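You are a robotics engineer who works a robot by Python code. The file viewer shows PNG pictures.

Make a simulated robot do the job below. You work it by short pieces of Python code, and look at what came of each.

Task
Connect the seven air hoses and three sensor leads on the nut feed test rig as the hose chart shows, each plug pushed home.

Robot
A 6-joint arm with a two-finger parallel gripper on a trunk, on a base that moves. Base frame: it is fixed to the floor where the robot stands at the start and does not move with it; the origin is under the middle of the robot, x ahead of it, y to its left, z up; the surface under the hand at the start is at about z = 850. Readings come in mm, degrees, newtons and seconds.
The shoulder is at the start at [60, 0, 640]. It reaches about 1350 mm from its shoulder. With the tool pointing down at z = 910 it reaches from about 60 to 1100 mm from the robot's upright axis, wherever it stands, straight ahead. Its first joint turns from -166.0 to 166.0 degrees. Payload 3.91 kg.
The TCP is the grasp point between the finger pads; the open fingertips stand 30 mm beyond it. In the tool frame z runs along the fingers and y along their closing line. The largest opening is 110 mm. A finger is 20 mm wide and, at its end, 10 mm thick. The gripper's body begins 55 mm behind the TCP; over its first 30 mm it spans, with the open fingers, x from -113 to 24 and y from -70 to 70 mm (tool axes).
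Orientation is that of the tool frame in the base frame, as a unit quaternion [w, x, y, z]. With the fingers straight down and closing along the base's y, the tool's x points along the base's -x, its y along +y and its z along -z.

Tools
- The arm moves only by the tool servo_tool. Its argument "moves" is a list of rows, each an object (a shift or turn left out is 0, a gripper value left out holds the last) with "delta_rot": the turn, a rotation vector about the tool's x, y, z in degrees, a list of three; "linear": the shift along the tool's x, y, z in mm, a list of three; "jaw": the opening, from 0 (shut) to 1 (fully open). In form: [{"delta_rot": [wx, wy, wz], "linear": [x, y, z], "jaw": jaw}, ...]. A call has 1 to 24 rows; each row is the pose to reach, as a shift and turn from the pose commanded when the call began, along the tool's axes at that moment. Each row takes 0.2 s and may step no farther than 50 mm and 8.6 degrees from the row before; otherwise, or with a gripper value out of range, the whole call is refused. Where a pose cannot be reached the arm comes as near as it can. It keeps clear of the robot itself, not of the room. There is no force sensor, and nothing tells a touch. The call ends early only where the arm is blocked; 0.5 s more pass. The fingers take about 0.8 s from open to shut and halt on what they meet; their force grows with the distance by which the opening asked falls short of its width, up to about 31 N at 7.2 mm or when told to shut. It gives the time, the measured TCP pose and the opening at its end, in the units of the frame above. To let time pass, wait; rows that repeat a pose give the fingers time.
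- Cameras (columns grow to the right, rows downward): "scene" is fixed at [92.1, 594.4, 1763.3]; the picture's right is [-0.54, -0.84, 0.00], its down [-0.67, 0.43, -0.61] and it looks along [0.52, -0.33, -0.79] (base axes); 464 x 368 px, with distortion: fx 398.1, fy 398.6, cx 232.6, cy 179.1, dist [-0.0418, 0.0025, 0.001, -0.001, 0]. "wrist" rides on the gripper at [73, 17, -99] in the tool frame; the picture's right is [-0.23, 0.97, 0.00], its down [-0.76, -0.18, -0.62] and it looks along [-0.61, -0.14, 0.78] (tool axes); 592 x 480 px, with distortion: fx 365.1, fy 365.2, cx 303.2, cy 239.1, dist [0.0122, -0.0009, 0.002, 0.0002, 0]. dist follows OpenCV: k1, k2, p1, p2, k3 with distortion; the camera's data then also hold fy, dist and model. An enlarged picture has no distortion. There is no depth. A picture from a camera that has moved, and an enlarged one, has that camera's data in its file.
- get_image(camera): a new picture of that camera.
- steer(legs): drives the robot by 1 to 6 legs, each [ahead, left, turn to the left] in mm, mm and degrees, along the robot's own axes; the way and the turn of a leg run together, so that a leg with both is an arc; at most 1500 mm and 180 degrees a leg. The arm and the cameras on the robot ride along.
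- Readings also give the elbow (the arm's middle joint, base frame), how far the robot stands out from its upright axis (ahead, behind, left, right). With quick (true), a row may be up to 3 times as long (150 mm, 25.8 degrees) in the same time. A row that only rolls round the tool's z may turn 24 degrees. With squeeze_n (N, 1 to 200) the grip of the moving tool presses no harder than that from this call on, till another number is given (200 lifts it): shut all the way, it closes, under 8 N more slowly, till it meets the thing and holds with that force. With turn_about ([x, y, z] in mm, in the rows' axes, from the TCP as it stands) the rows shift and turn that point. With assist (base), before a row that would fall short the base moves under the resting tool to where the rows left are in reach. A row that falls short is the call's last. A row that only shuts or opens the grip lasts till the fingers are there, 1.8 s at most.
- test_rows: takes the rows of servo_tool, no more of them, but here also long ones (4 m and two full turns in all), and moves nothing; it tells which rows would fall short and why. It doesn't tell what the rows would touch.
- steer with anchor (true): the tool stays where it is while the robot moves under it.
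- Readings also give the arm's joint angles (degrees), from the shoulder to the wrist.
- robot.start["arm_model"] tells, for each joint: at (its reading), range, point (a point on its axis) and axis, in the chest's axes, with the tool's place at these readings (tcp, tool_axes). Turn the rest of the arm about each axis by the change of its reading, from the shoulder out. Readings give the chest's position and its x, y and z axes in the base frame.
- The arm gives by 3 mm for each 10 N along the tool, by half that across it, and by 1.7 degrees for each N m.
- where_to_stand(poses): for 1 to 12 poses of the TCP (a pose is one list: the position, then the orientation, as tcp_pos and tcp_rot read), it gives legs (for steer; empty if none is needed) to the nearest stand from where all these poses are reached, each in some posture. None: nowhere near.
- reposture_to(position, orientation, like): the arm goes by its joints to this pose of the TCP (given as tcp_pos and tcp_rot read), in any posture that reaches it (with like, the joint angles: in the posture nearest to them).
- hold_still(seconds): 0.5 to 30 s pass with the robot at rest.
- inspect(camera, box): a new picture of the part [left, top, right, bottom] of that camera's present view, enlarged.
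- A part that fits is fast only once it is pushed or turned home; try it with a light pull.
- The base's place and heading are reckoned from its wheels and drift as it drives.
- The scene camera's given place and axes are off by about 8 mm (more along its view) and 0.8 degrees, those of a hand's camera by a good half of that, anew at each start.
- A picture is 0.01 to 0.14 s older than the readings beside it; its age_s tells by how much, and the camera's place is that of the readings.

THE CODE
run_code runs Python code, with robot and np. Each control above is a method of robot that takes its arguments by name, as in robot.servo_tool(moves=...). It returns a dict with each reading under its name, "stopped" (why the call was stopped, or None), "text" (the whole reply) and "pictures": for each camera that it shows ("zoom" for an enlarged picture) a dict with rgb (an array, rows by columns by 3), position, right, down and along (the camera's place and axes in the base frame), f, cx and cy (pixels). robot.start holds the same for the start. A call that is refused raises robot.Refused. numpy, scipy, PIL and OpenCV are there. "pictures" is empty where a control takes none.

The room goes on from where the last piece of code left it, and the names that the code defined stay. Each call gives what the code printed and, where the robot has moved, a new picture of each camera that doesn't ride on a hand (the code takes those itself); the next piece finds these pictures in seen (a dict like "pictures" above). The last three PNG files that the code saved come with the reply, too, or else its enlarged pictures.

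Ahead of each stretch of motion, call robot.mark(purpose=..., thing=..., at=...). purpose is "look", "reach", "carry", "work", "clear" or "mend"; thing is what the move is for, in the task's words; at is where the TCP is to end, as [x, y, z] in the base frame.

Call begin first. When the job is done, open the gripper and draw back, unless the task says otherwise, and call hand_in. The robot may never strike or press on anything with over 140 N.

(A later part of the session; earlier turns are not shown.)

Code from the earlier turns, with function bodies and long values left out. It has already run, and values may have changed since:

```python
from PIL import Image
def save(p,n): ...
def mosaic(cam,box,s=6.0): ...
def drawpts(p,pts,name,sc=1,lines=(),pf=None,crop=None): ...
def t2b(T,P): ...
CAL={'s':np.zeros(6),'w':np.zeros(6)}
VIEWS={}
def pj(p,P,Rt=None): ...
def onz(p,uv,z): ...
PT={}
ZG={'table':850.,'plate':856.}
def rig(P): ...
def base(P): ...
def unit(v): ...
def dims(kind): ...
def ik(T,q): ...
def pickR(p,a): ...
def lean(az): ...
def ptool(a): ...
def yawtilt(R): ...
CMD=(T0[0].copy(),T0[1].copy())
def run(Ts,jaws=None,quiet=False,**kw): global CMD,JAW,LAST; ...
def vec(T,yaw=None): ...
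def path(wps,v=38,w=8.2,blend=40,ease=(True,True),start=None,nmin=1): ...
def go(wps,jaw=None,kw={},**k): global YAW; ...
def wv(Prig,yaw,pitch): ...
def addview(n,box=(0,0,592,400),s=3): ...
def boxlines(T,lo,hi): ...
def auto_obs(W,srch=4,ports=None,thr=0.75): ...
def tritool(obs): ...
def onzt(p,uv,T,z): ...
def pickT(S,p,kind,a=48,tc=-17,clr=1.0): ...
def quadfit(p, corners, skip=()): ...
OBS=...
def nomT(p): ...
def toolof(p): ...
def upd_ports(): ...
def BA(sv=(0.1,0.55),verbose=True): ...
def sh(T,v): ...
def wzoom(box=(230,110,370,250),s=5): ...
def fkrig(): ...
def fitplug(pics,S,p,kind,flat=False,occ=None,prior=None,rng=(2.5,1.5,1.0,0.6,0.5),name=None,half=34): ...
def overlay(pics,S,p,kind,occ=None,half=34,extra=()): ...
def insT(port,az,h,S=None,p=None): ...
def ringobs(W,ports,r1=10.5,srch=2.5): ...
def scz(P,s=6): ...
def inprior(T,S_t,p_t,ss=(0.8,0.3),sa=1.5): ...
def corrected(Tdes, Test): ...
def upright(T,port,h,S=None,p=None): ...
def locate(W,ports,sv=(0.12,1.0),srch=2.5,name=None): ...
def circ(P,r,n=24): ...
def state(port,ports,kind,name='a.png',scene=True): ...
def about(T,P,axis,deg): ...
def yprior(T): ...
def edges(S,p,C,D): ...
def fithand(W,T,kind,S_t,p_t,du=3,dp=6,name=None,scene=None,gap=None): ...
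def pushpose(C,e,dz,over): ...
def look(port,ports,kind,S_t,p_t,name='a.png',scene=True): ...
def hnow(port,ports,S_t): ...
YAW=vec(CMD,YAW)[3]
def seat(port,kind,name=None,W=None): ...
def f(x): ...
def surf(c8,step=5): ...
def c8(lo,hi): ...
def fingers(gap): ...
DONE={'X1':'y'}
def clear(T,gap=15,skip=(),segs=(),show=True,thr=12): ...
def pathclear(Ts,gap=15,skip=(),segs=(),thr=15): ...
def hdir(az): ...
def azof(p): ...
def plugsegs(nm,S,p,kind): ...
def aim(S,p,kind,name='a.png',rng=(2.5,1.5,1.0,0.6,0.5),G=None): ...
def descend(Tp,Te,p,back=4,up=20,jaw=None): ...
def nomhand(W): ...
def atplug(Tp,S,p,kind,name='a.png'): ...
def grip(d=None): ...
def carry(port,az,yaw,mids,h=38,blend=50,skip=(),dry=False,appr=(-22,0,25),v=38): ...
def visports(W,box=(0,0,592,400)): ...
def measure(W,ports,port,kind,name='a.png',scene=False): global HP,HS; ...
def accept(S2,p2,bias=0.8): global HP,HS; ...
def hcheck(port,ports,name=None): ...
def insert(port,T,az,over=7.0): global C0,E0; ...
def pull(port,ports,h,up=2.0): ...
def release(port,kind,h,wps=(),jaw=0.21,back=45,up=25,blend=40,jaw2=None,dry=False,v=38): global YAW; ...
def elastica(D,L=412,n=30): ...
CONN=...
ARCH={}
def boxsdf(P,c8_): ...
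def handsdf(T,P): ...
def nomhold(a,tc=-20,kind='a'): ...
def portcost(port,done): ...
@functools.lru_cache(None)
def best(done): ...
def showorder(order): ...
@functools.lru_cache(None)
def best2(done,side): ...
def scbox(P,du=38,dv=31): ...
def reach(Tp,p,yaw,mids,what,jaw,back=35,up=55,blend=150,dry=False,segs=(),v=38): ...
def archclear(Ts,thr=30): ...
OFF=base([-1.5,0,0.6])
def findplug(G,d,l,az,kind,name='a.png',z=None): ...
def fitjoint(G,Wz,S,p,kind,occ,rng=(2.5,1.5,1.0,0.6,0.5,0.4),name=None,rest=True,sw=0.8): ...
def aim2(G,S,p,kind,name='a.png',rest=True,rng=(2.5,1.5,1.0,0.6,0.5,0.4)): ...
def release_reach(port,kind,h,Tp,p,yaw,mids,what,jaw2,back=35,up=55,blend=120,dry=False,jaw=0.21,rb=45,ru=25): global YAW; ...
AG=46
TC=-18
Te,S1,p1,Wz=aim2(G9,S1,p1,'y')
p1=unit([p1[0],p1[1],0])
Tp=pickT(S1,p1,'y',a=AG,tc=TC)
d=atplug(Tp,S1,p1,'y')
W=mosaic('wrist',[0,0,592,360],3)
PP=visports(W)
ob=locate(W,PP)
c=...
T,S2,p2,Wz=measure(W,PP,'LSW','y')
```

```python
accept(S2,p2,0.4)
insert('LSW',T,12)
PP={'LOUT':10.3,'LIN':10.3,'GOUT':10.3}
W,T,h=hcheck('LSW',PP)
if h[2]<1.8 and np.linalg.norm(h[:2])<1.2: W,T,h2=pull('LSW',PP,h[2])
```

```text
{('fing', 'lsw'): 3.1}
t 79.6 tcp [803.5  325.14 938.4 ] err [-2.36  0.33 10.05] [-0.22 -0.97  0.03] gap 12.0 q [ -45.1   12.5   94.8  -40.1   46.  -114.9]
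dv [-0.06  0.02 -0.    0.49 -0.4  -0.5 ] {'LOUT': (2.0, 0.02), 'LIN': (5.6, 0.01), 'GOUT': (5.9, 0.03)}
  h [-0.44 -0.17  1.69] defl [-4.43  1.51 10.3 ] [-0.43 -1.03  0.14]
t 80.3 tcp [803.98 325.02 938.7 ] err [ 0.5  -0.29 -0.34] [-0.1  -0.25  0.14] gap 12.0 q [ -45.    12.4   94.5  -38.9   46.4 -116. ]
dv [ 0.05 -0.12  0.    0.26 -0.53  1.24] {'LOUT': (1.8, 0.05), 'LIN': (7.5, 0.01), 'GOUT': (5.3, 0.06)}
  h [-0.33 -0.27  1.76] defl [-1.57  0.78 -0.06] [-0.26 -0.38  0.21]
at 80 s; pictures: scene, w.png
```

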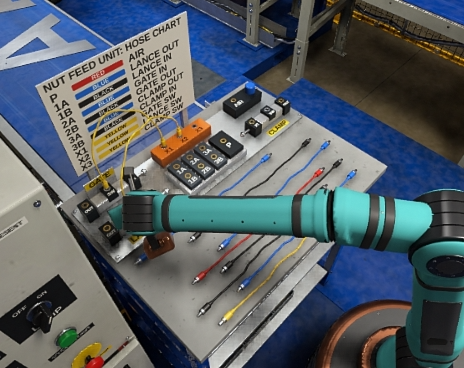

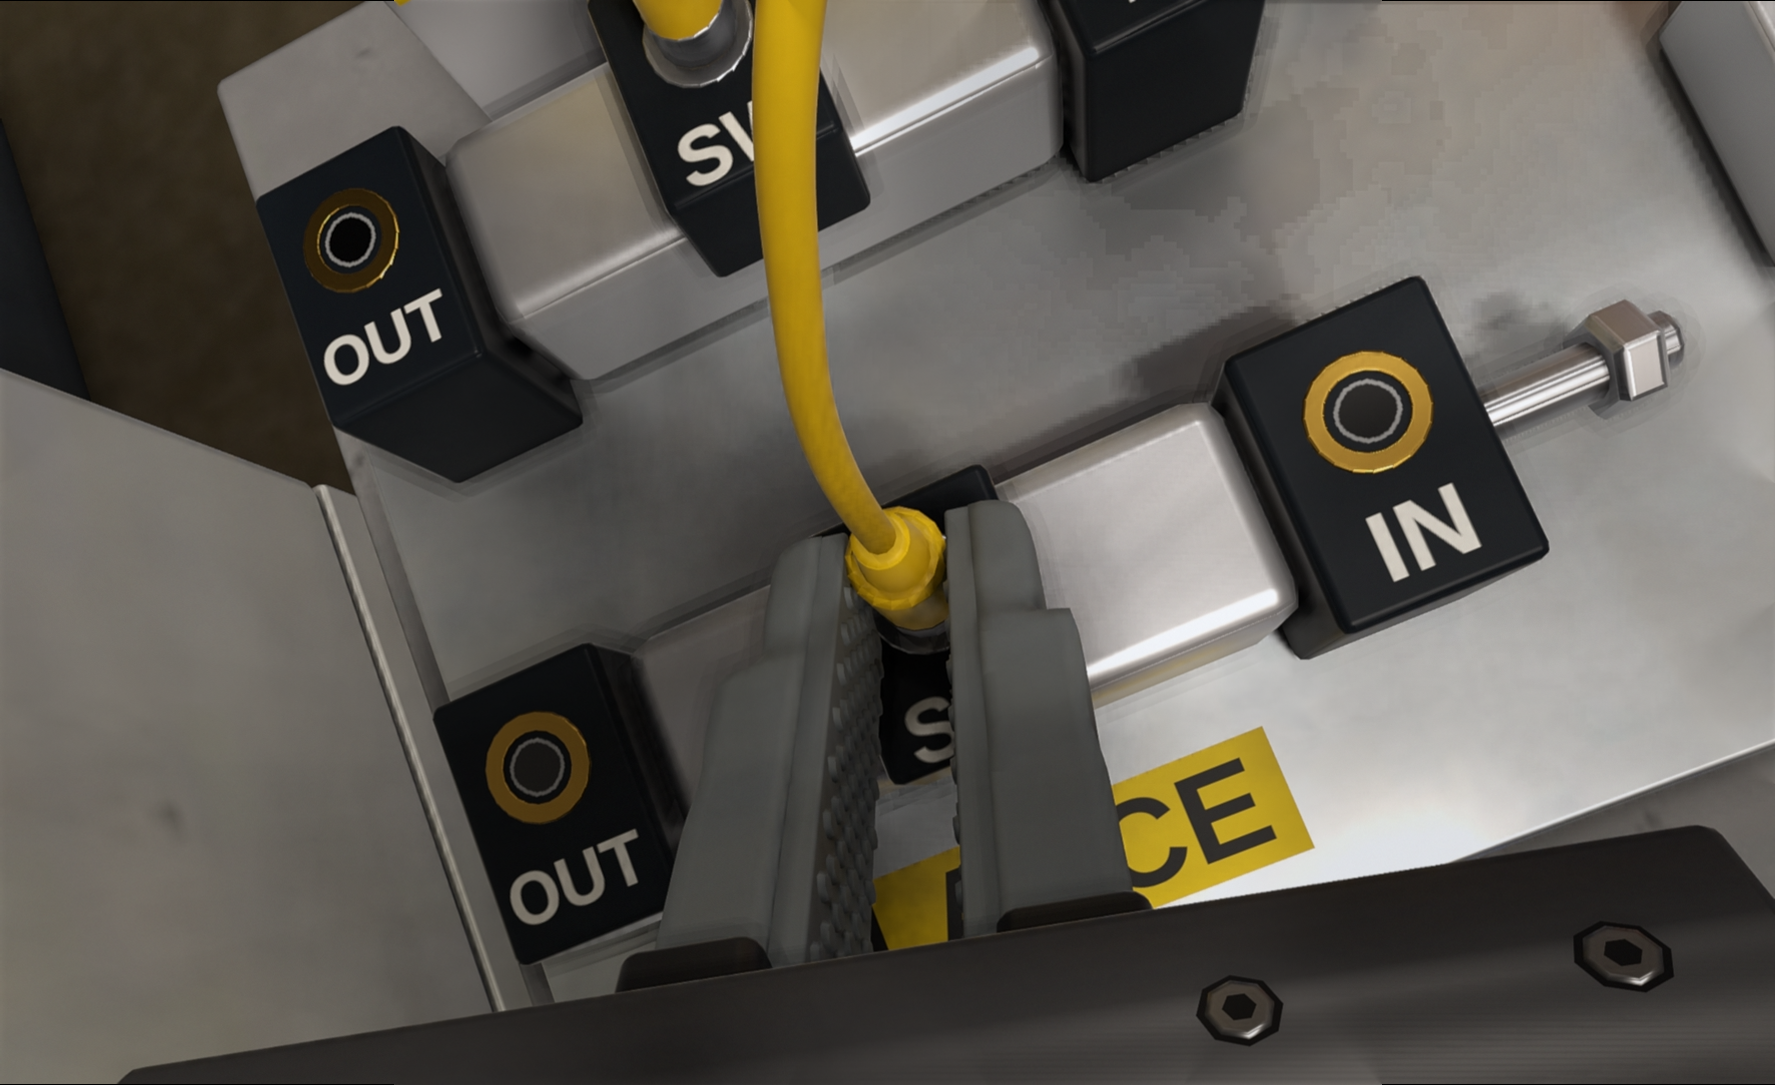

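```python
G=scz(base([714,-100,857])); S1,p1=findplug(G,714,-109,-91,'a')
for a in (44,46,48):
    Tp=pickT(S1,p1,'a',a=a,tc=-18); print(a,end=' '); clear(Tp,22,thr=15); hs,hp=(S1-Tp[1])@Tp[0],ptool(a)
    for az in (-20,-35): print('   ',az,end=' '); clear(insT('2A',az,0,hs,hp),22,thr=15)
```

```text
plug [ 713.55 -106.02  857.05] az -90.0
44 {('fing', 'table'): 0.6, ('body', 'Pblk'): 3.9, ('fing', 'plate'): 11.4}
    -20 {('fing', 'valves'): 3.1}
    -35 {('copper', 'Pblk'): -2.8, ('fing', 'valves'): 3.1, ('copper', 'mbase'): 5.0, ('copper', 'valves'): 5.9}
46 {('fing', 'table'): 0.6, ('body', 'Pblk'): 1.5, ('fing', 'plate'): 11.0}
    -20 {('fing', 'valves'): 3.6}
    -35 {('copper', 'Pblk'): -0.5, ('fing', 'valves'): 3.6, ('copper', 'valves'): 8.5, ('copper', 'mbase'): 10.0}
48 {('body', 'Pblk'): 0.5, ('fing', 'table'): 0.6, ('fing', 'plate'): 10.6}
    -20 {('fing', 'valves'): 4.1}
    -35 {('copper', 'Pblk'): 1.3, ('fing', 'valves'): 4.1, ('copper', 'valves'): 11.6, ('copper', 'mbase'): 15.0}
at 80 s; pictures: a.png
```

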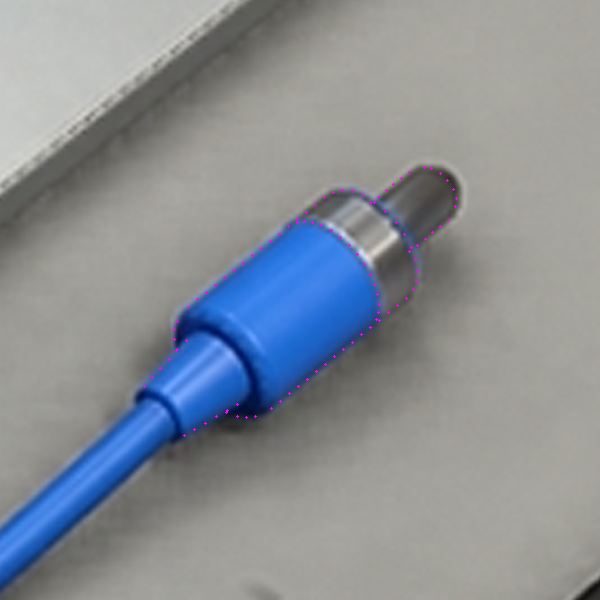

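```python
def yawed(S,p,deg,tc=-18):
    p2=hdir(azof(p)+deg); g=S+tc*p; return g-tc*p2,p2
AG=45; TC=-18.5
Sy,py=yawed(S1,p1,-4); Tp=pickT(Sy,py,'a',a=AG,tc=TC); clear(Tp,23)
release_reach('LSW','y',h2[2],Tp,py,-80,[wv([700,270,1030],140,10),wv([660,60,1020],0,-15)],'right plug of a blue hose (for 2A)',0.21)
Gs,Ss,t_=seat('LSW','y','b.png')
Te,S1,p1,Wz=aim2(G,S1,p1,'a')
```

```text
{('fing', 'table'): 0.6, ('body', 'Pblk'): 6.2, ('fing', 'plate'): 11.7}
36 rows {} joint margin [118.  80.  42. 119.  27.  54.] min|J5| 48.0 max step [ 1.  2.  2.  5.  8. 10.]
arches {}
t 89.3 tcp [711.27 -37.52 935.  ] err [-0.28  0.97  1.57] [-0.15 -0.25  0.2 ] gap 23.3 q [-24.6   7.1 102.5 -45.6  80.5 109. ]
LSW seat [-0.01  0.02 -0.78] [-0.64  0.68]
plug [ 713.22 -105.8   857.75] az -89.6 pitch 1.5 cam shift [ 0.73  0.12 -0.59] off [-0.09  0.54  0.43]
at 89 s; pictures: scene, b.png, w.png, a.png
```

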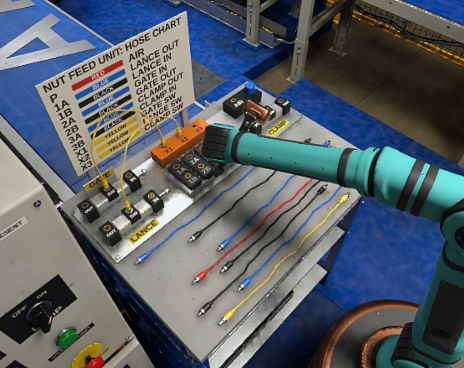

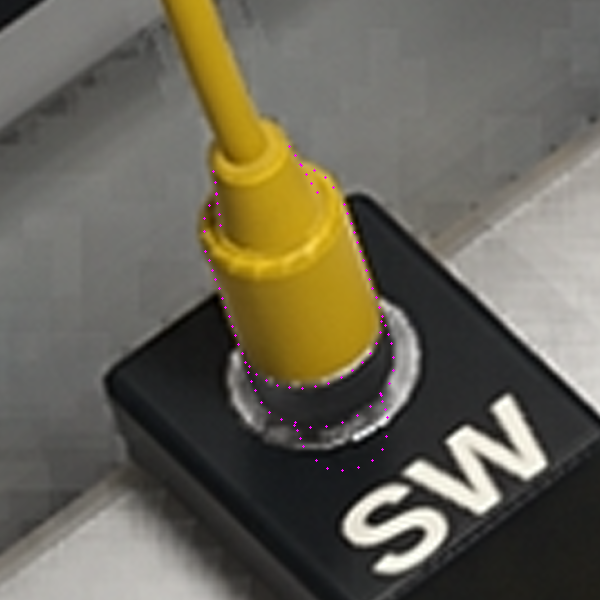

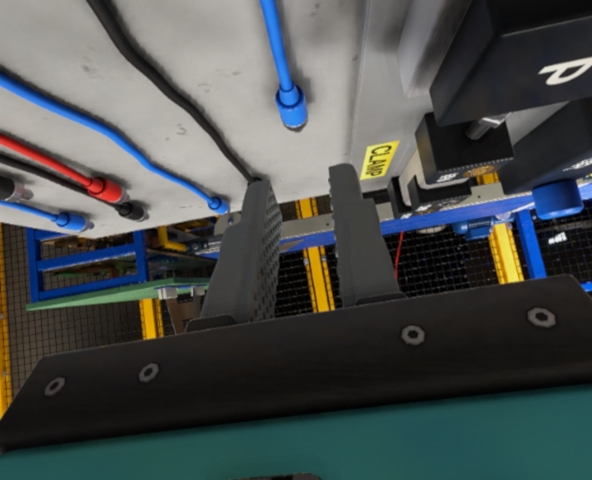

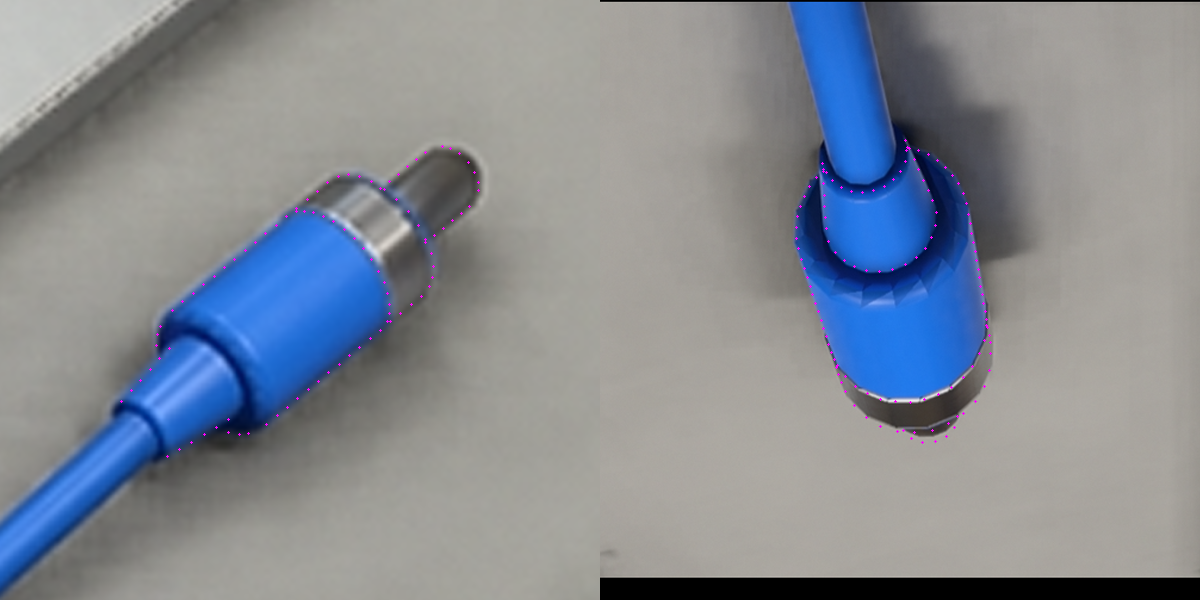

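```python
def flatten(S,p,kind):
    g=S-20*p; p=unit([p[0],p[1],0]); g[2]=ZG['table']+dims(kind)['rb']; return g+20*p,p
S1,p1=flatten(S1,p1,'a'); Sy,py=yawed(S1,p1,-4.4); Tp=pickT(Sy,py,'a',a=AG,tc=TC,clr=1.2); HS,HP=(Sy-Tp[1])@Tp[0],py@Tp[0]
descend(Tp,Te,py); d=atplug(Tp,S1,p1,'a')
```

```text
t 90.8 tcp [710.74 -71.89 878.7 ] err [-1.67  1.85 -0.1 ] [-0.06  0.03 -0.11] gap 23.3 q [-21.4   8.4 106.9 -46.8  75.  111. ]
plug is off by (side, up) 1.47 -1.04 dir [-0.96  1.13 -0.87]
at 91 s; pictures: scene, a.png
```

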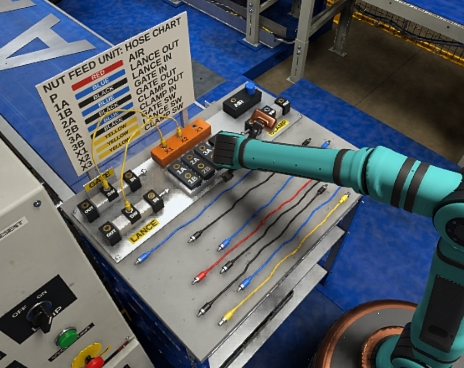

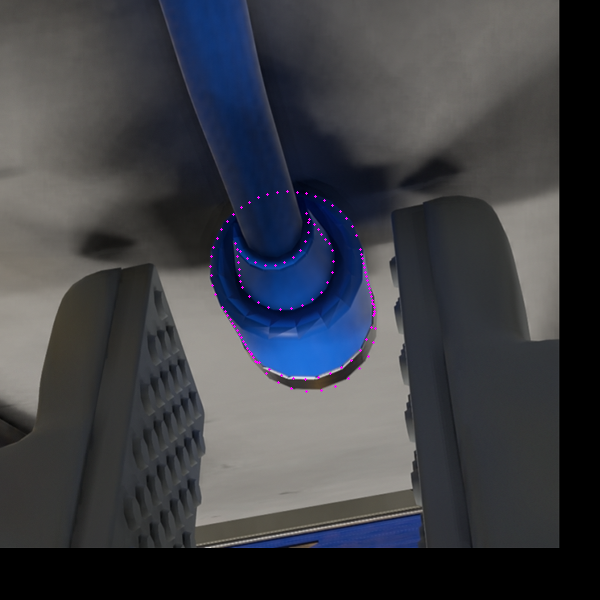

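```python
def grip(d,k=0.8):
    C=sh(CMD,np.array(d)*k); run([C,C],[None,0.0])
grip(d)
def carry(port,az,yaw,mids,what,h=38,blend=50,skip=(),dry=False,appr=(-22,0,25),v=38):
    Tq=insT(port,az,h); tq=vec(Tq,yaw); tq[:3]-=OFF
    w=tq.copy(); w[:3]+=-appr[0]*lean(az)+appr[1]*np.cross([0,0,1],lean(az))+[0,0,appr[2]]; w[5]-=4
    wps=list(mids)+[w,tq]; Ts,V=path(wps,blend=blend,v=v); pathclear(Ts,14,skip); archclear(Ts)
    if dry: print(np.hstack([rig(V[:,:3]),V[:,3:]])[::2].round()); clear(insT(port,az,-1),14); archclear([insT(port,az,0)]); return
    robot.mark(purpose='carry',thing=what+' to '+port,at=[float(x) for x in insT(port,az,0)[1]])
    go(wps,blend=blend,v=v)
    W=mosaic('wrist',[0,0,592,360],3); save(W,'b.png'); PP=visports(W); print(PP); return W,PP
c=vec(CMD,YAW)
W,PP=carry('2A',-20,-140,[c+[0,0,65,0,0,10],wv([745,-10,1000],-110,5)],'blue hose plug')
```

```text
t 91.5 tcp [713.96 -71.76 879.5 ] err [0.38 1.96 1.53] [-0.02  0.06 -0.05] gap 13.0 q [-21.5   8.5 106.8 -46.8  75.1 111. ]
17 rows {} joint margin [143.  88.  42. 120.  30.  20.] min|J5| 31.0 max step [1. 1. 4. 7. 9. 5.]
arches {}
t 95.5 tcp [831.46  79.94 969.2 ] err [-0.6   0.51  1.36] [-0.26  0.11 -0.08] gap 13.0 q [-18.    4.9 101.5  21.1  31.5 150.3]
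{'GIN': 10.3, 'LIN': 10.3, 'X3': 10.3, '1A': 10.3, '3A': 10.3}
at 96 s; pictures: scene, b.png
```

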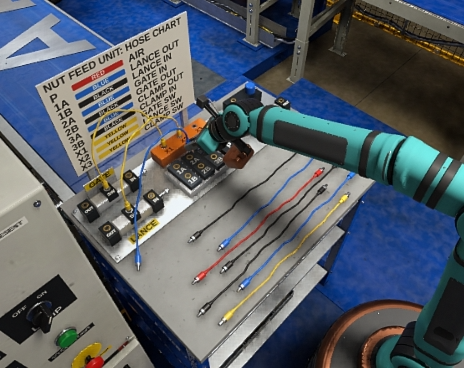

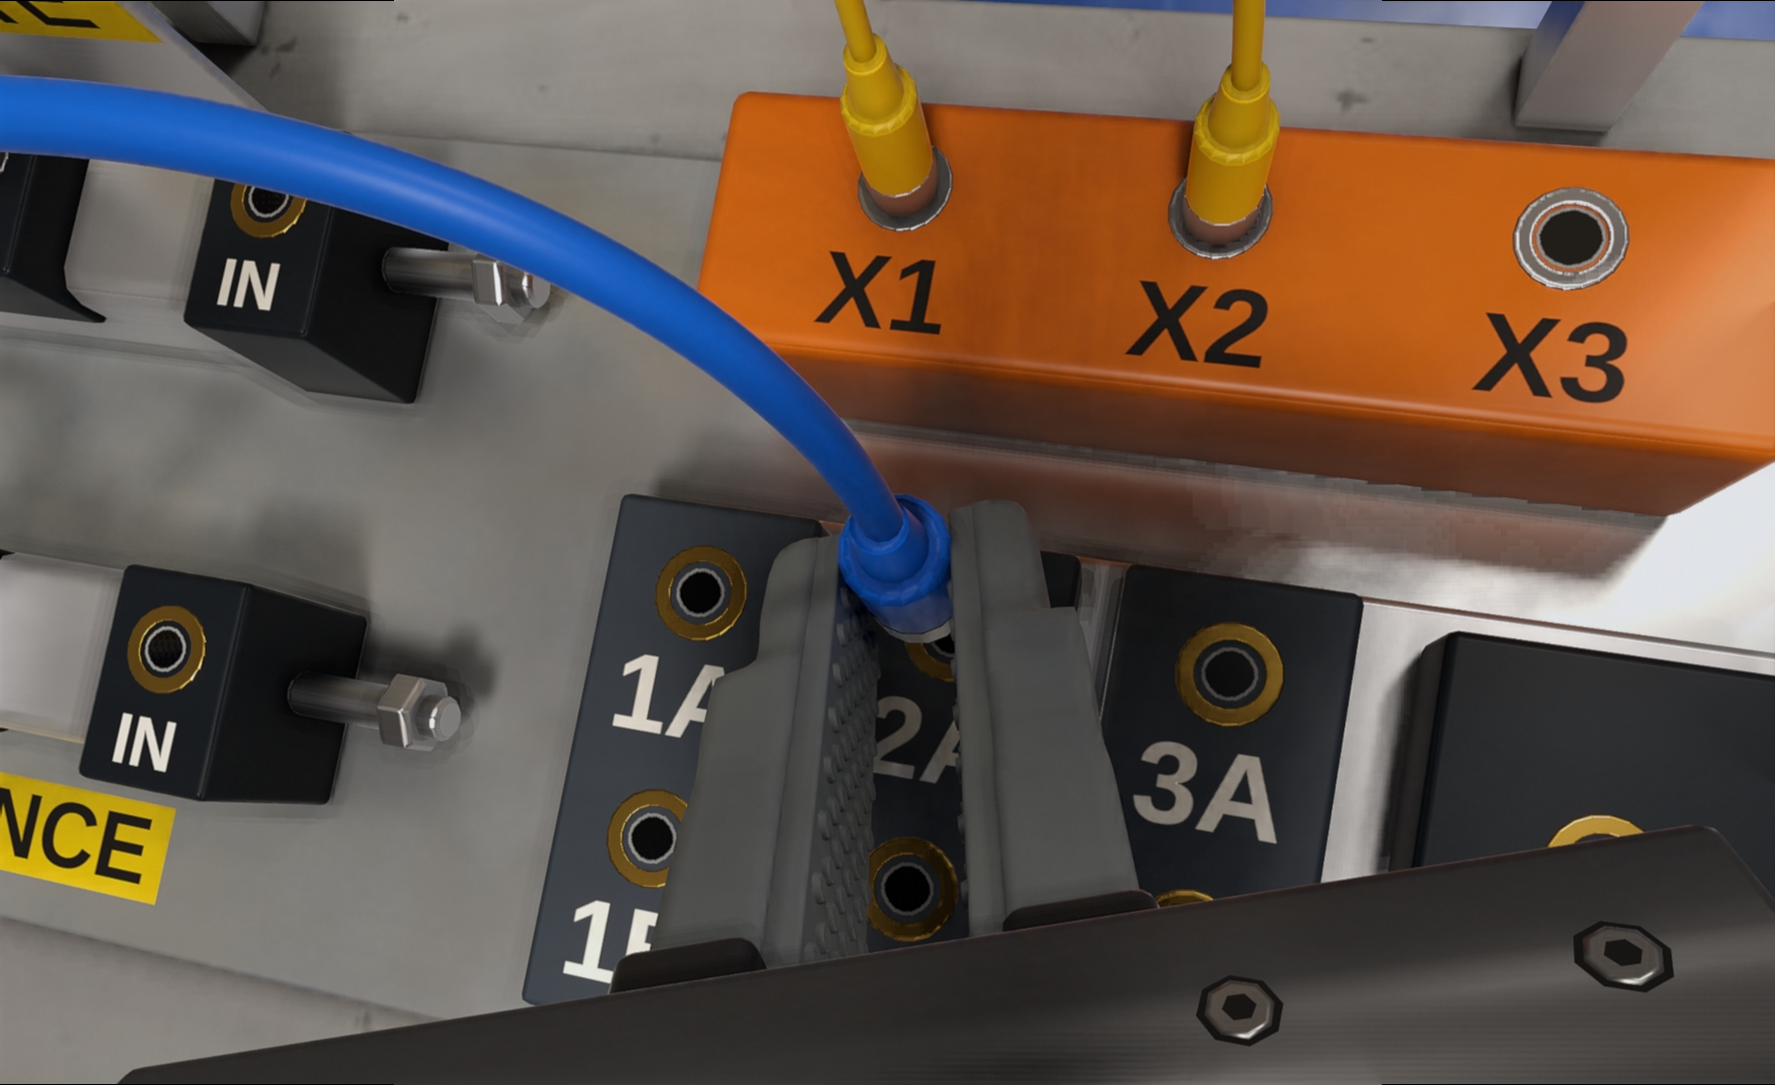

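```python
PP={'LIN':10.3,'X3':10.3,'1A':10.3,'3A':10.3,'2B':8}
T,S2,p2,Wz=measure(W,PP,'2A','a',scene=True)
G9=mosaic('scene',[100,110,215,285],5); save(G9,'b.png')
```

```text
dv [ 0.17  0.12 -0.01  0.76 -0.81 -1.19] {'LIN': (6.1, 0.07), 'X3': (6.8, 0.08), '1A': (5.6, 0.05), '3A': (5.4, 0.04), '2B': (4.3, 0.1)}
off [-2.64 -0.33  0.7 ] [-0.22  0.11 -0.03] nominal a 45.0 [-7.39  0.   38.77]
grid a 42.0 u 0.55 y 0.0 score 2.46 (alt a 45.0: 1.93) -> a 42.3 S [-7.39  0.06 38.09] side -0.2
tip rel port: nominal [-1.22 -0.52 26.03] fit [-2.2  -0.89 26.53] tilt [-2.74 -0.97]
at 96 s; pictures: a.png, b.png
```

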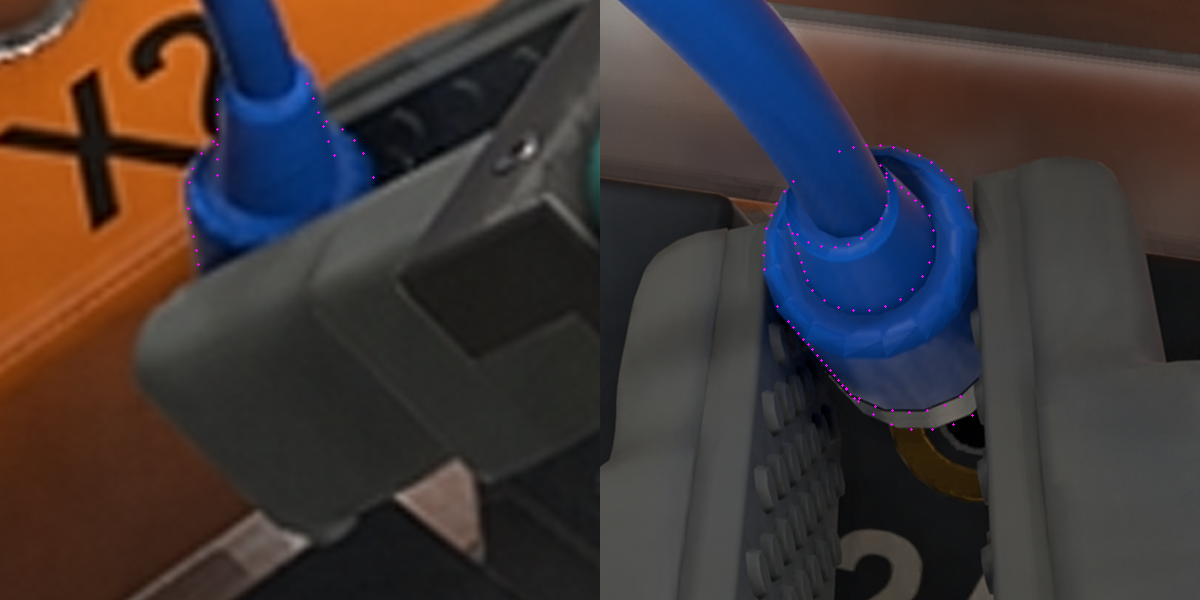

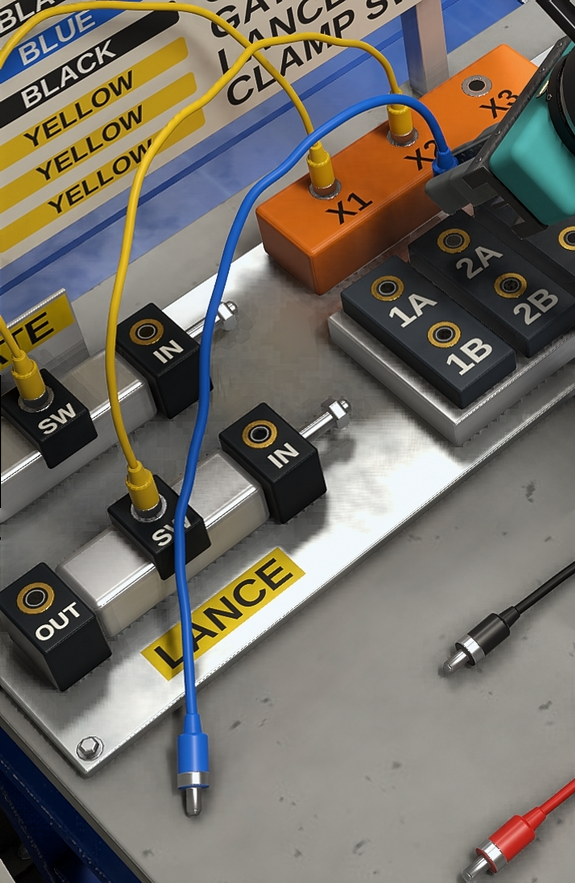

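```python
accept(S2,p2,1.1)
c=clear(upright(T,'2A',0),14,thr=9); assert min(c.values())>1.5
insert('2A',T,-20)
PP={'1A':10.3,'3A':10.3,'X3':10.3}
W,T,h=hcheck('2A',PP)
if h[2]<1.8 and np.linalg.norm(h[:2])<1.2: W,T,h2=pull('2A',PP,h[2])
G9=mosaic('scene',[100,110,215,285],6); save(G9,'b.png')
```

```text
{('fing', 'valves'): 3.2}
{('fing', 'valves'): 2.2}
t 97.7 tcp [832.04  80.21 929.1 ] err [-2.51 -0.12  7.47] [ 0.09 -0.15 -0.16] gap 13.0 q [-17.7   5.7 105.4  28.1  25.6 143.3]
dv [ 0.1   0.14 -0.04  1.01 -0.51 -0.27] {'1A': (4.6, 0.07), '3A': (6.3, 0.08), 'X3': (5.6, 0.05)}
  h [ 0.13 -0.36  0.02] defl [-4.44 -1.45  7.59] [-0.03 -0.17 -0.  ]
t 98.6 tcp [832.3   80.45 929.4 ] err [ 0.04  0.95 -1.24] [-0.36  0.34 -0.35] gap 13.0 q [-17.8   5.6 105.2  26.6  26.1 144.7]
dv [ 0.13  0.12  0.04  0.53  0.9  -1.18] {'1A': (5.1, 0.04), '3A': (5.6, 0.06), 'X3': (6.1, 0.04)}
  h [ 0.15 -0.34  0.15] defl [-1.86 -0.41 -1.07] [-0.31  0.35 -0.12]
at 99 s; pictures: scene, w.png, b.png
```

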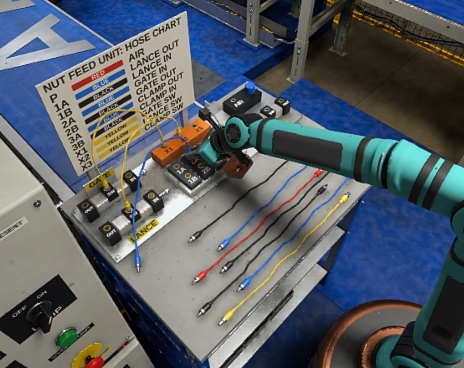

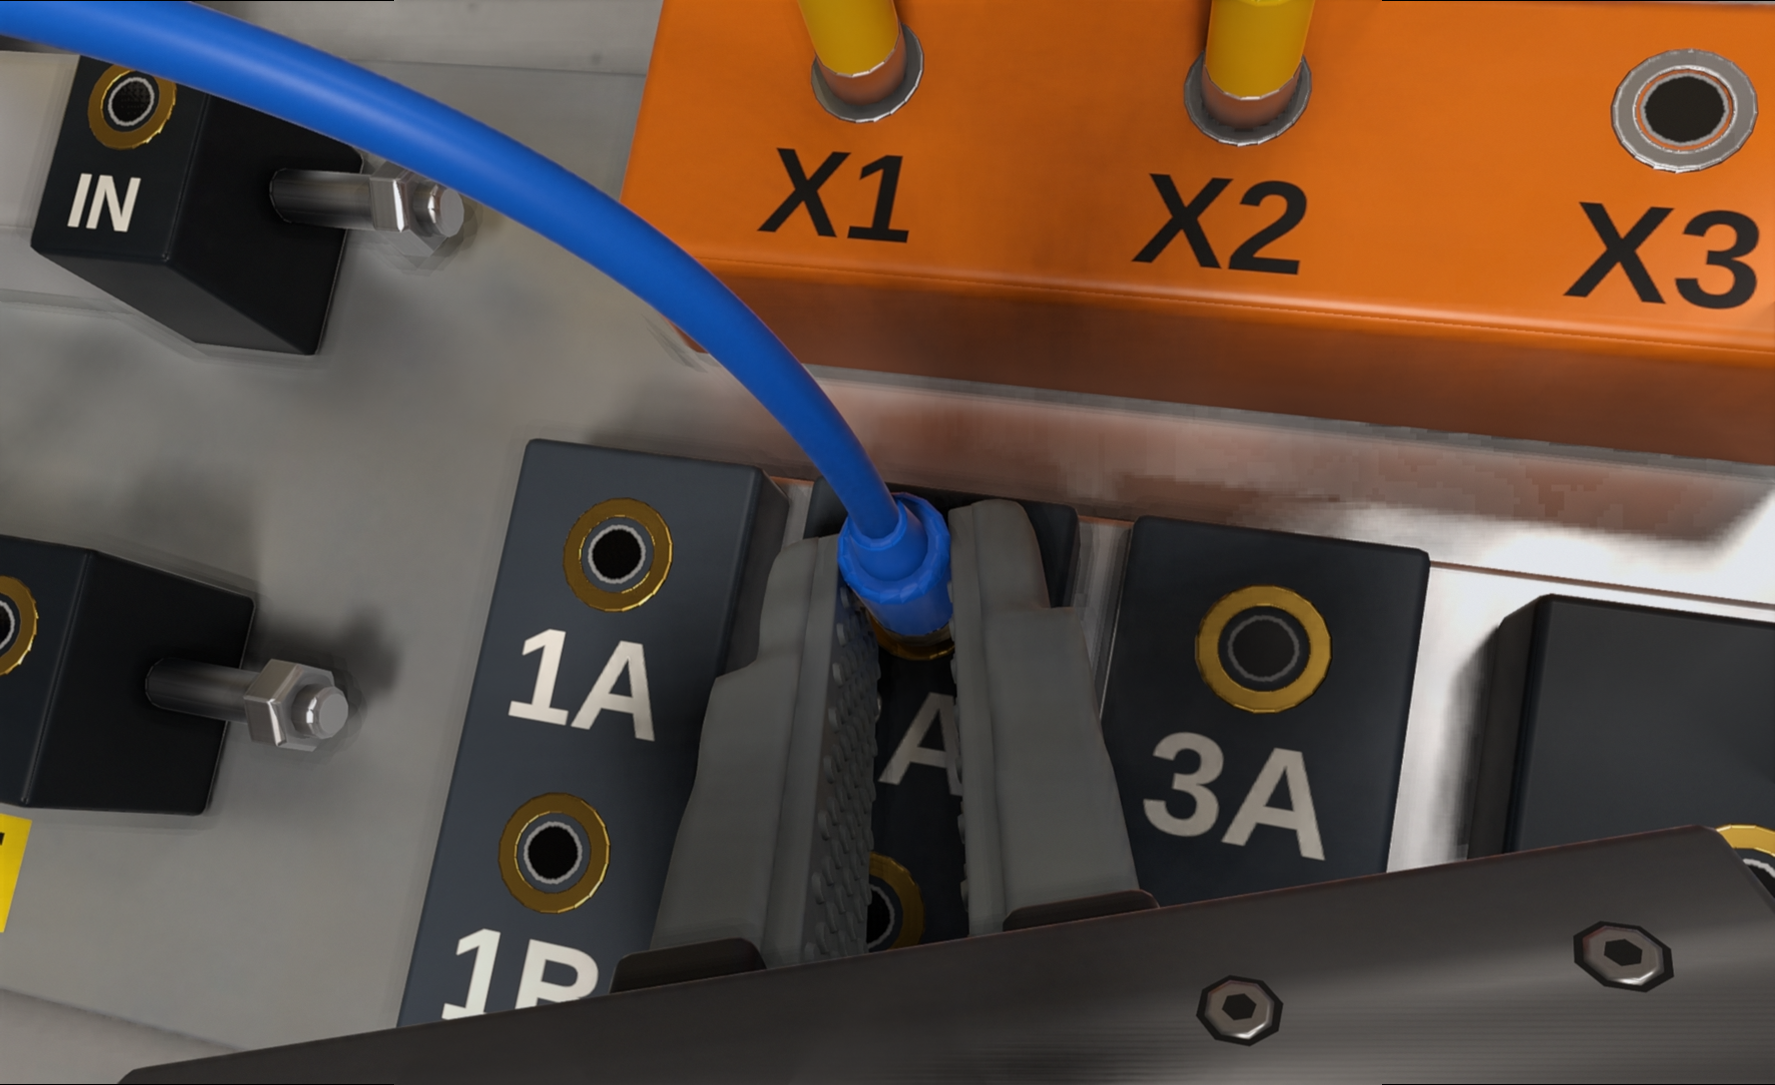

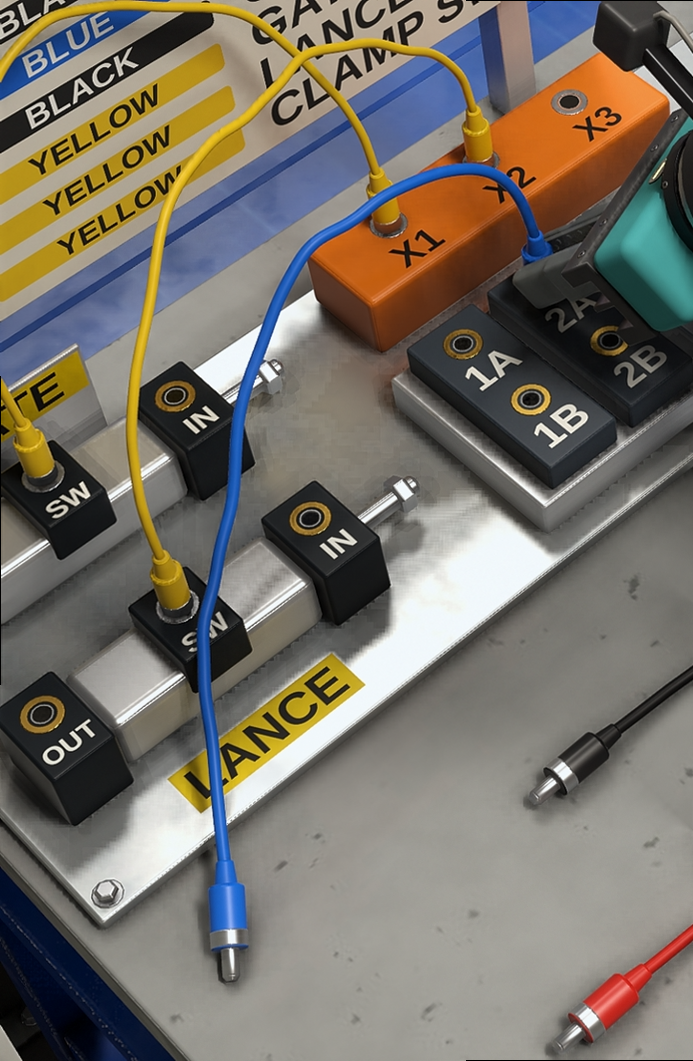

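```python
def lowest(S,p,kind):
    D=dims(kind); c=np.sqrt(1-p[2]**2)
    return min((S+t*p)[2]-r*c for t,r in ((12.3,D['rp']-0.3),(0,D['rb']),(-25,D['rb'])))
def pdir(az,pitch): return hdir(az)*np.cos(np.radians(pitch))+np.array([0,0,np.sin(np.radians(pitch))])
def tiltfit(G,uvS,uvR,kind,pitches=(0,-10,-20,-30,-40),name='a.png',z0=None):
    z0=z0 or ZG['table']; tl=[]; out=[]
    for pt in pitches:
        S=np.array([0,0,0.]); zs=z0-lowest(S,pdir(0,pt),kind); S=onz(G,uvS,zs); R_=onz(G,uvR,zs-36*np.sin(np.radians(pt))); p=pdir(azof(S-R_),pt)
        S,p,t_=fitplug([G],S,p,kind,prior=lambda S,p:np.array([(lowest(S,p,kind)-z0)/0.05]),rng=(2,1.2,0.8,0.5,0.5,0.4)); tl.append(t_[100:500,150:450]); out.append((S,p))
        print(pt,'len %.1f'%np.linalg.norm(onz(G,uvS,zs)-R_),'->',rig(S),'az %.1f pitch %.1f'%(azof(p),np.degrees(np.arcsin(p[2]))))
    Image.fromarray(np.hstack(tl)).save(name); return out
o=tiltfit(G9,(229,947),(225,862),'a')
```

```text
0 len 39.4 -> [702.71 396.54 856.73] az 37.5 pitch -17.0
-10 len 36.4 -> [702.73 396.51 856.72] az 37.5 pitch -17.1
-20 len 34.7 -> [702.69 396.54 856.74] az 37.5 pitch -16.8
-30 len 34.3 -> [702.72 396.53 856.7 ] az 37.6 pitch -17.7
-40 len 35.1 -> [702.73 396.52 856.7 ] az 37.6 pitch -17.7
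at 99 s; pictures: a.png
```

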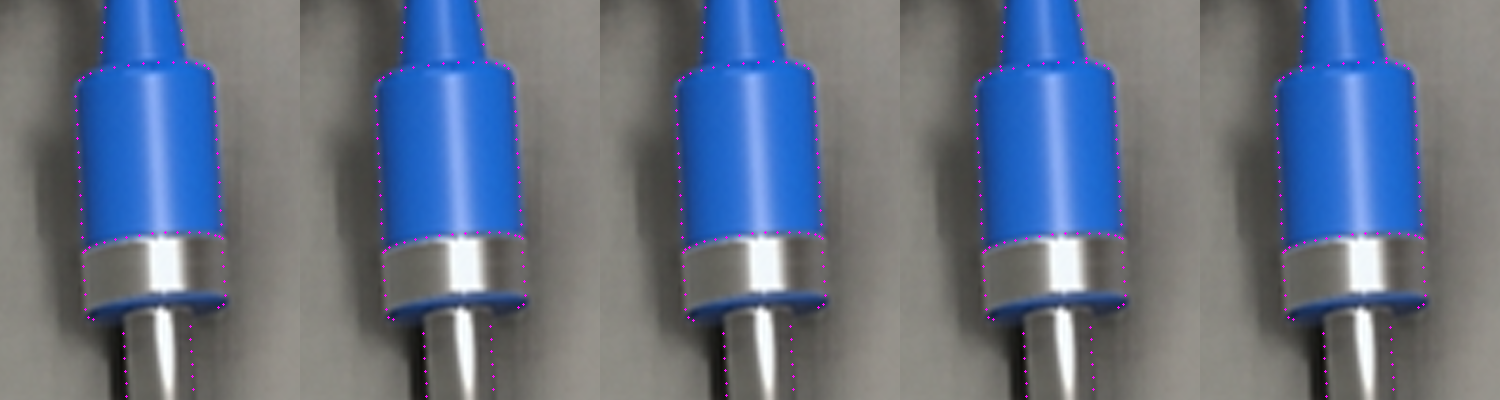

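```python
S1,p1=o[2]; DONE['2A']='a'
def pickT(S,p,kind,a=48,tc=-17,clr=1.0,roll=0,depth=None):
    R=pickR(p,a); p=unit(p); up=unit(np.array([0,0,1.])-p[2]*p)
    corner=S+tc*p-up*(dims(kind)['rb']-clr if depth is None else depth); T=(R,corner-R@np.array([10,0,30.]))
    return about(T,S,p,roll) if roll else T
for a in (50,53):
    for roll in (0,12,20):
        Tp=pickT(S1,p1,'a',a=a,tc=-20,roll=roll,depth=6.3)
        print(a,roll,rig(t2b(Tp,[0,0,-205])),ik(Tp,np.array([-28,20,93,40,94,-127.])).round(),'arch',handsdf(Tp,ARCH['X2']).min().round(),end=' '); clear(Tp,22,thr=15)
    hs,hp=(S1-Tp[1])@Tp[0],p1@Tp[0]
    for az in (-8,0,8): print('    GIN',az,end=' '); clear(insT('GIN',az,0,hs,hp),22,thr=12)
del DONE['2A']
drawpts(G9,list(ARCH['X2'][::3])+list(ARCH['X1'][::3]),'a.png',pf=pj)
```

```text
50 0 [ 814.79  310.66 1058.65] [ -37.   24.   82.   29.   92. -123.] arch -12.0 {('fing', 'table'): 6.4, ('cam', 'plug LSW'): 11.9, ('fing', 'plate'): 13.4}
50 12 [ 834.83  335.23 1055.46] [ -38.   27.   77.   25.   99. -113.] arch -3.0 {('fing', 'table'): 2.3, ('cam', 'plug LSW'): 5.1, ('body', 'lance'): 9.7, ('fing', 'plate'): 10.4}
50 20 [ 848.6   350.43 1049.85] [ -39.   29.   75.   24.  104. -106.] arch 0.0 {('fing', 'table'): -0.1, ('body', 'lance'): 1.2, ('cam', 'plug LSW'): 2.0, ('fing', 'plate'): 7.1, ('copper', 'cab'): 13.5}
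    GIN -8 {('copper', 'lance'): -1.1, ('fing', 'gate'): 6.6}
    GIN 0 {('copper', 'lance'): -0.9, ('fing', 'gate'): 6.6}
    GIN 8 {('copper', 'lance'): -2.8, ('fing', 'gate'): 6.6}
53 0 [ 823.06  304.33 1052.08] [ -36.   25.   81.   31.   93. -123.] arch -24.0 {('fing', 'table'): 6.4, ('fing', 'plate'): 12.9, ('cam', 'plug LSW'): 13.3, ('cam', 'lance'): 13.4, ('cam', 'lsw'): 14.0}
53 12 [ 841.87  327.4  1049.08] [ -37.   27.   77.   28.  100. -113.] arch -13.0 {('fing', 'table'): 2.3, ('body', 'lance'): 6.7, ('cam', 'plug LSW'): 9.0, ('fing', 'plate'): 9.8, ('cam', 'lsw'): 13.8}
53 20 [ 854.81  341.66 1043.81] [ -38.   29.   75.   26.  105. -106.] arch -3.0 {('body', 'lance'): -1.7, ('fing', 'table'): -0.1, ('cam', 'plug LSW'): 5.8, ('fing', 'plate'): 6.5, ('cam', 'lsw'): 13.7, ('fing', 'lance'): 14.6}
    GIN -8 {('copper', 'lance'): 3.9, ('fing', 'gate'): 7.5}
    GIN 0 {('copper', 'lance'): 4.2, ('fing', 'gate'): 7.5}
    GIN 8 {('copper', 'lance'): 1.9, ('fing', 'gate'): 7.5}
at 99 s; pictures: a.png
```

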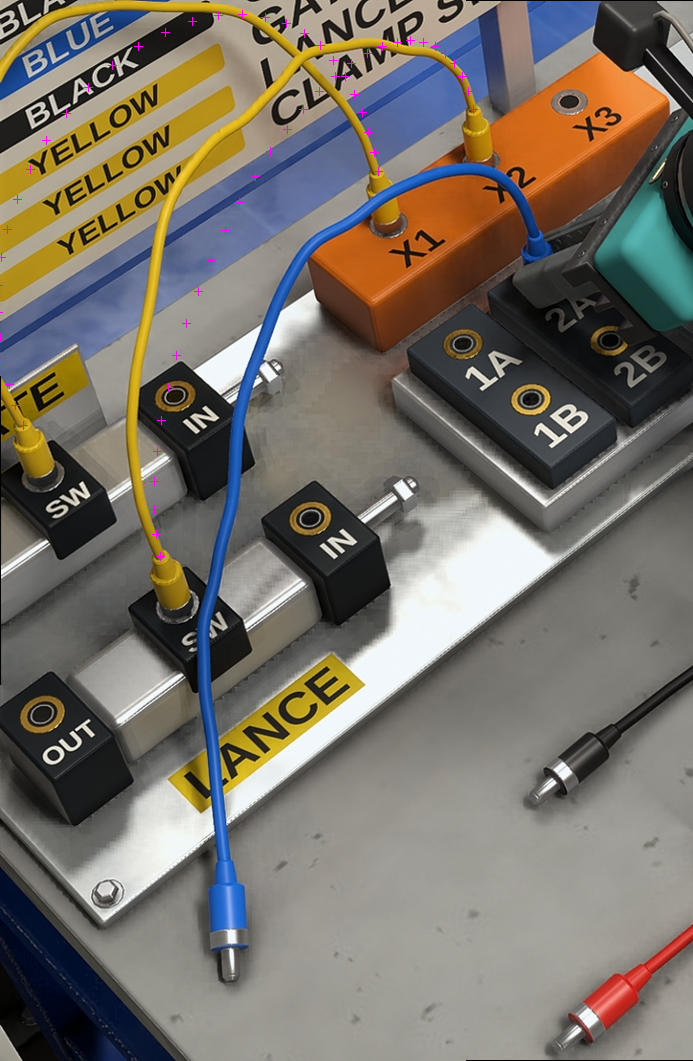

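```python
def leanarch(c,amt):
    a,b=CONN[c]; A=ARCH[c]; n=unit(np.cross([0,0,1],PT[b]-PT[a])); n*=np.sign(rig(n)[0]); w=(A[:,2]-A[0,2])/(A[:,2].max()-A[0,2]); return A+np.outer(w**1.5*amt,n)
AR0=dict(ARCH)
drawpts(G9,list(leanarch('X2',42)[::3]),'a.png',pf=pj)
ARCH['X2']=leanarch('X2',42)
DONE['2A']='a'
for roll in (0,-8,-13):
    Tp=pickT(S1,p1,'a',a=53,tc=-20,roll=roll,depth=6.3)
    print(roll,yawtilt(Tp[0]),rig(t2b(Tp,[0,0,-205])),ik(Tp,np.array([-28,20,93,40,94,-127.])).round(),'arch',handsdf(Tp,ARCH['X2']).min().round(),end=' '); clear(Tp,22,thr=15)
del DONE['2A']
AG=53; TC=-20; Tp=pickT(S1,p1,'a',a=AG,tc=TC,roll=-8,depth=6.3)
for back,up in ((35,55),(10,50),(0,45)):
    print(back,up,handsdf(sh(Tp,-back*p1+[0,0,up]),ARCH['X2']).min())
release_reach('2A','a',h2[2],Tp,p1,150,[wv([720,90,1040],-100,10),wv([660,260,1020],70,-10)],'free plug of the 2A hose (for GATE IN)',0.21,back=10,up=45,dry=True)
```

```text
0 [156.38   0.   -36.18] [ 823.06  304.33 1052.08] [ -36.   25.   81.   31.   93. -123.] arch -14.0 {('fing', 'table'): 6.4, ('fing', 'plate'): 12.9, ('cam', 'plug LSW'): 13.3, ('cam', 'lance'): 13.4, ('cam', 'lsw'): 14.0}
-8 [158.71  -7.66 -36.03] [ 811.26  288.27 1050.74] [ -36.   23.   84.   34.   89. -131.] arch -6.0 {('fing', 'table'): 3.7, ('cam', 'lance'): 11.8, ('cam', 'lsw'): 14.1, ('fing', 'plate'): 14.8}
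-13 [160.2  -12.43 -35.77] [ 804.32  278.13 1048.56] [ -35.   22.   86.   35.   87. -136.] arch 0.0 {('fing', 'table'): 2.0, ('cam', 'lance'): 10.8, ('cam', 'lsw'): 14.3}
35 55 22.28518453973804
10 50 22.843525843739172
0 45 22.5212190970678
43 rows {} joint margin [127.  86.  42. 131.  22.  26.] min|J5| 27.0 max step [1. 3. 3. 3. 9. 9.]
arches {'X2': (19, 39)}
[[ 824.   76.  945. -146.   -0.   47.]
 [ 779.   74. 1000. -133.   -0.   37.]
 [ 746.   83. 1022. -114.   -0.   22.]
 [ 721.   99. 1036.  -93.   -0.   11.]
 [ 709.  121. 1036.  -69.    0.    6.]
 [ 701.  145. 1034.  -45.    0.    4.]
 [ 692.  169. 1031.  -21.    0.    1.]
 [ 684.  193. 1028.    3.    0.   -2.]
 [ 675.  217. 1025.   27.    0.   -5.]
 [ 667.  241. 1022.   51.   -0.   -8.]
 [ 668.  266. 1012.   74.   -1.  -12.]
 [ 683.  294.  993.   97.   -2.  -18.]
 [ 702.  322.  971.  120.   -4.  -25.]
 [ 721.  350.  949.  143.   -6.  -31.]
 [ 734.  370.  934.  159.   -8.  -36.]]
at 99 s; pictures: a.png
```

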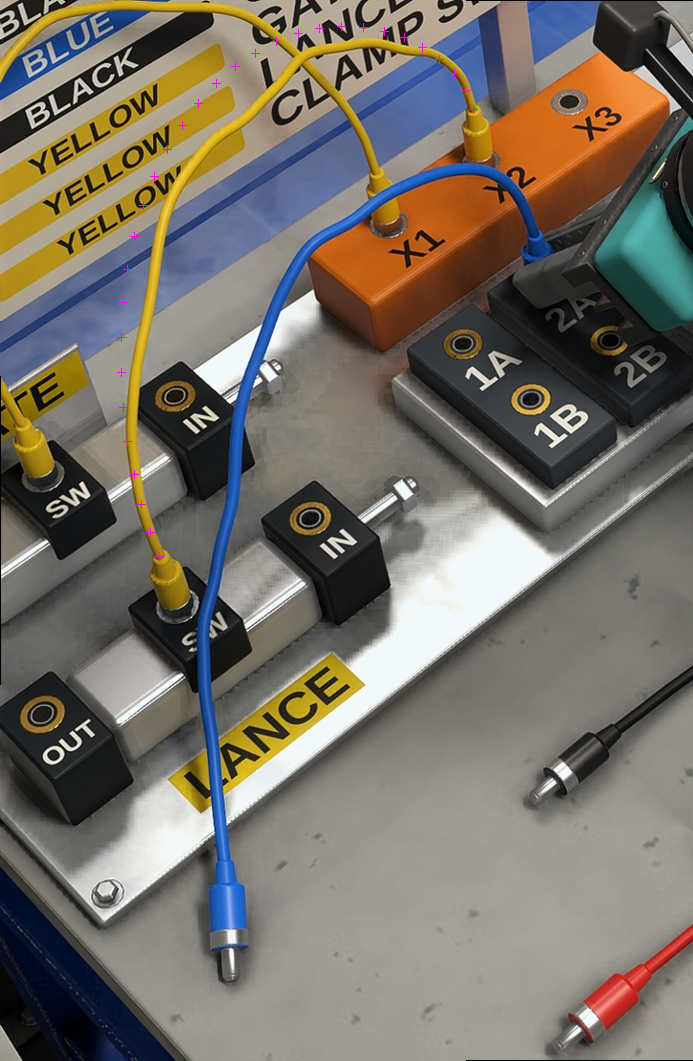

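```python
ARCH['X2']=AR0['X2']; ARCH['X2']=leanarch('X2',36)
ROLL=-10; Tp=pickT(S1,p1,'a',a=AG,tc=TC,roll=ROLL,depth=6.3)
release_reach('2A','a',h2[2],Tp,p1,150,[wv([720,90,1030],-100,10),wv([660,260,1010],70,-10)],'free plug of the 2A hose (for GATE IN)',0.22,back=5,up=42)
G9=scz(S1-10*p1); save(G9,'b.png')
W=robot.get_image(camera='wrist')['pictures']['wrist']; save(W,'w.png')
```

```text
43 rows {} joint margin [127.  86.  42. 130.  23.  26.] min|J5| 27.0 max step [1. 3. 2. 3. 9. 9.]
arches {'X2': (17, 39)}
t 109.2 tcp [729.97 373.23 929.9 ] err [-0.31  0.98  0.73] [ 0.04 -0.02 -0.14] gap 24.0 q [ -35.3   21.8   81.    34.2   91.8 -130.5]
at 109 s; pictures: scene, b.png, w.png
```

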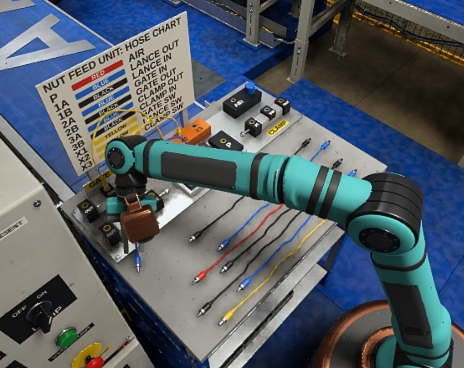

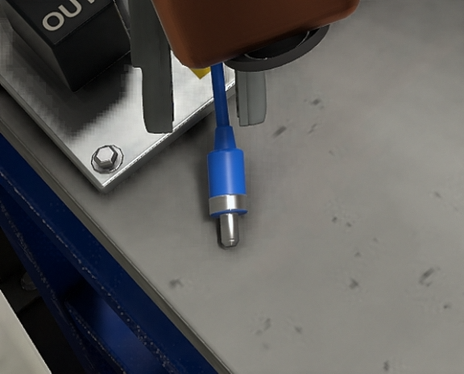

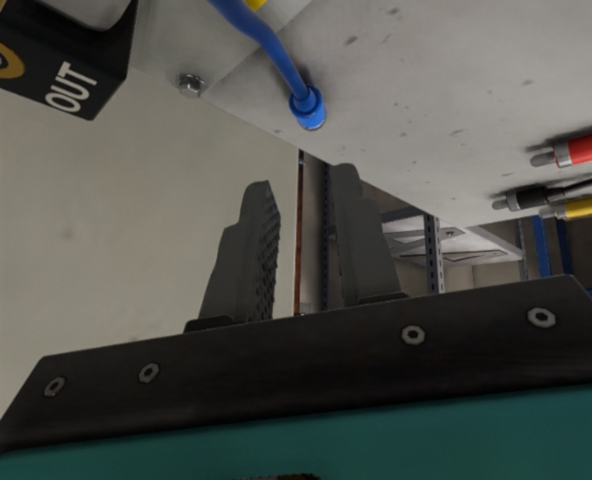

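```python
Te,S1,p1,Wz=aim2(G9,S1,p1,'a',rest=False,name='b.png'); print('lowest',lowest(S1,p1,'a')-ZG['table'])
Tp=pickT(S1,p1,'a',a=AG,tc=TC,roll=ROLL,depth=6.5); HS,HP=(S1-Tp[1])@Tp[0],p1@Tp[0]
c=clear(Tp,24)
if min(c.values())>1 and abs(lowest(S1,p1,'a')-ZG['table'])<1.5:
    descend(Tp,Te,p1,back=1,up=18); d=atplug(Tp,S1,p1,'a')
    W=robot.get_image(camera='wrist')['pictures']['wrist']; save(W,'w.png')
```

```text
plug [702.31 396.76 857.33] az 37.2 pitch -17.6 cam shift [-0.21  0.12 -0.13] off [-1.1   0.52  0.71]
lowest 0.6298823408416183
{('fing', 'table'): 3.5}
t 110.5 tcp [724.74 377.5  886.3 ] err [-0.78  2.31 -0.15] [-0.03 -0.14 -0.27] gap 24.0 q [ -35.8   22.    85.1   33.6   87.4 -132.7]
plug is off by (side, up) -0.04 0.62 dir [-1.42 -3.38 -1.23]
at 111 s; pictures: scene, b.png, a.png, w.png
```

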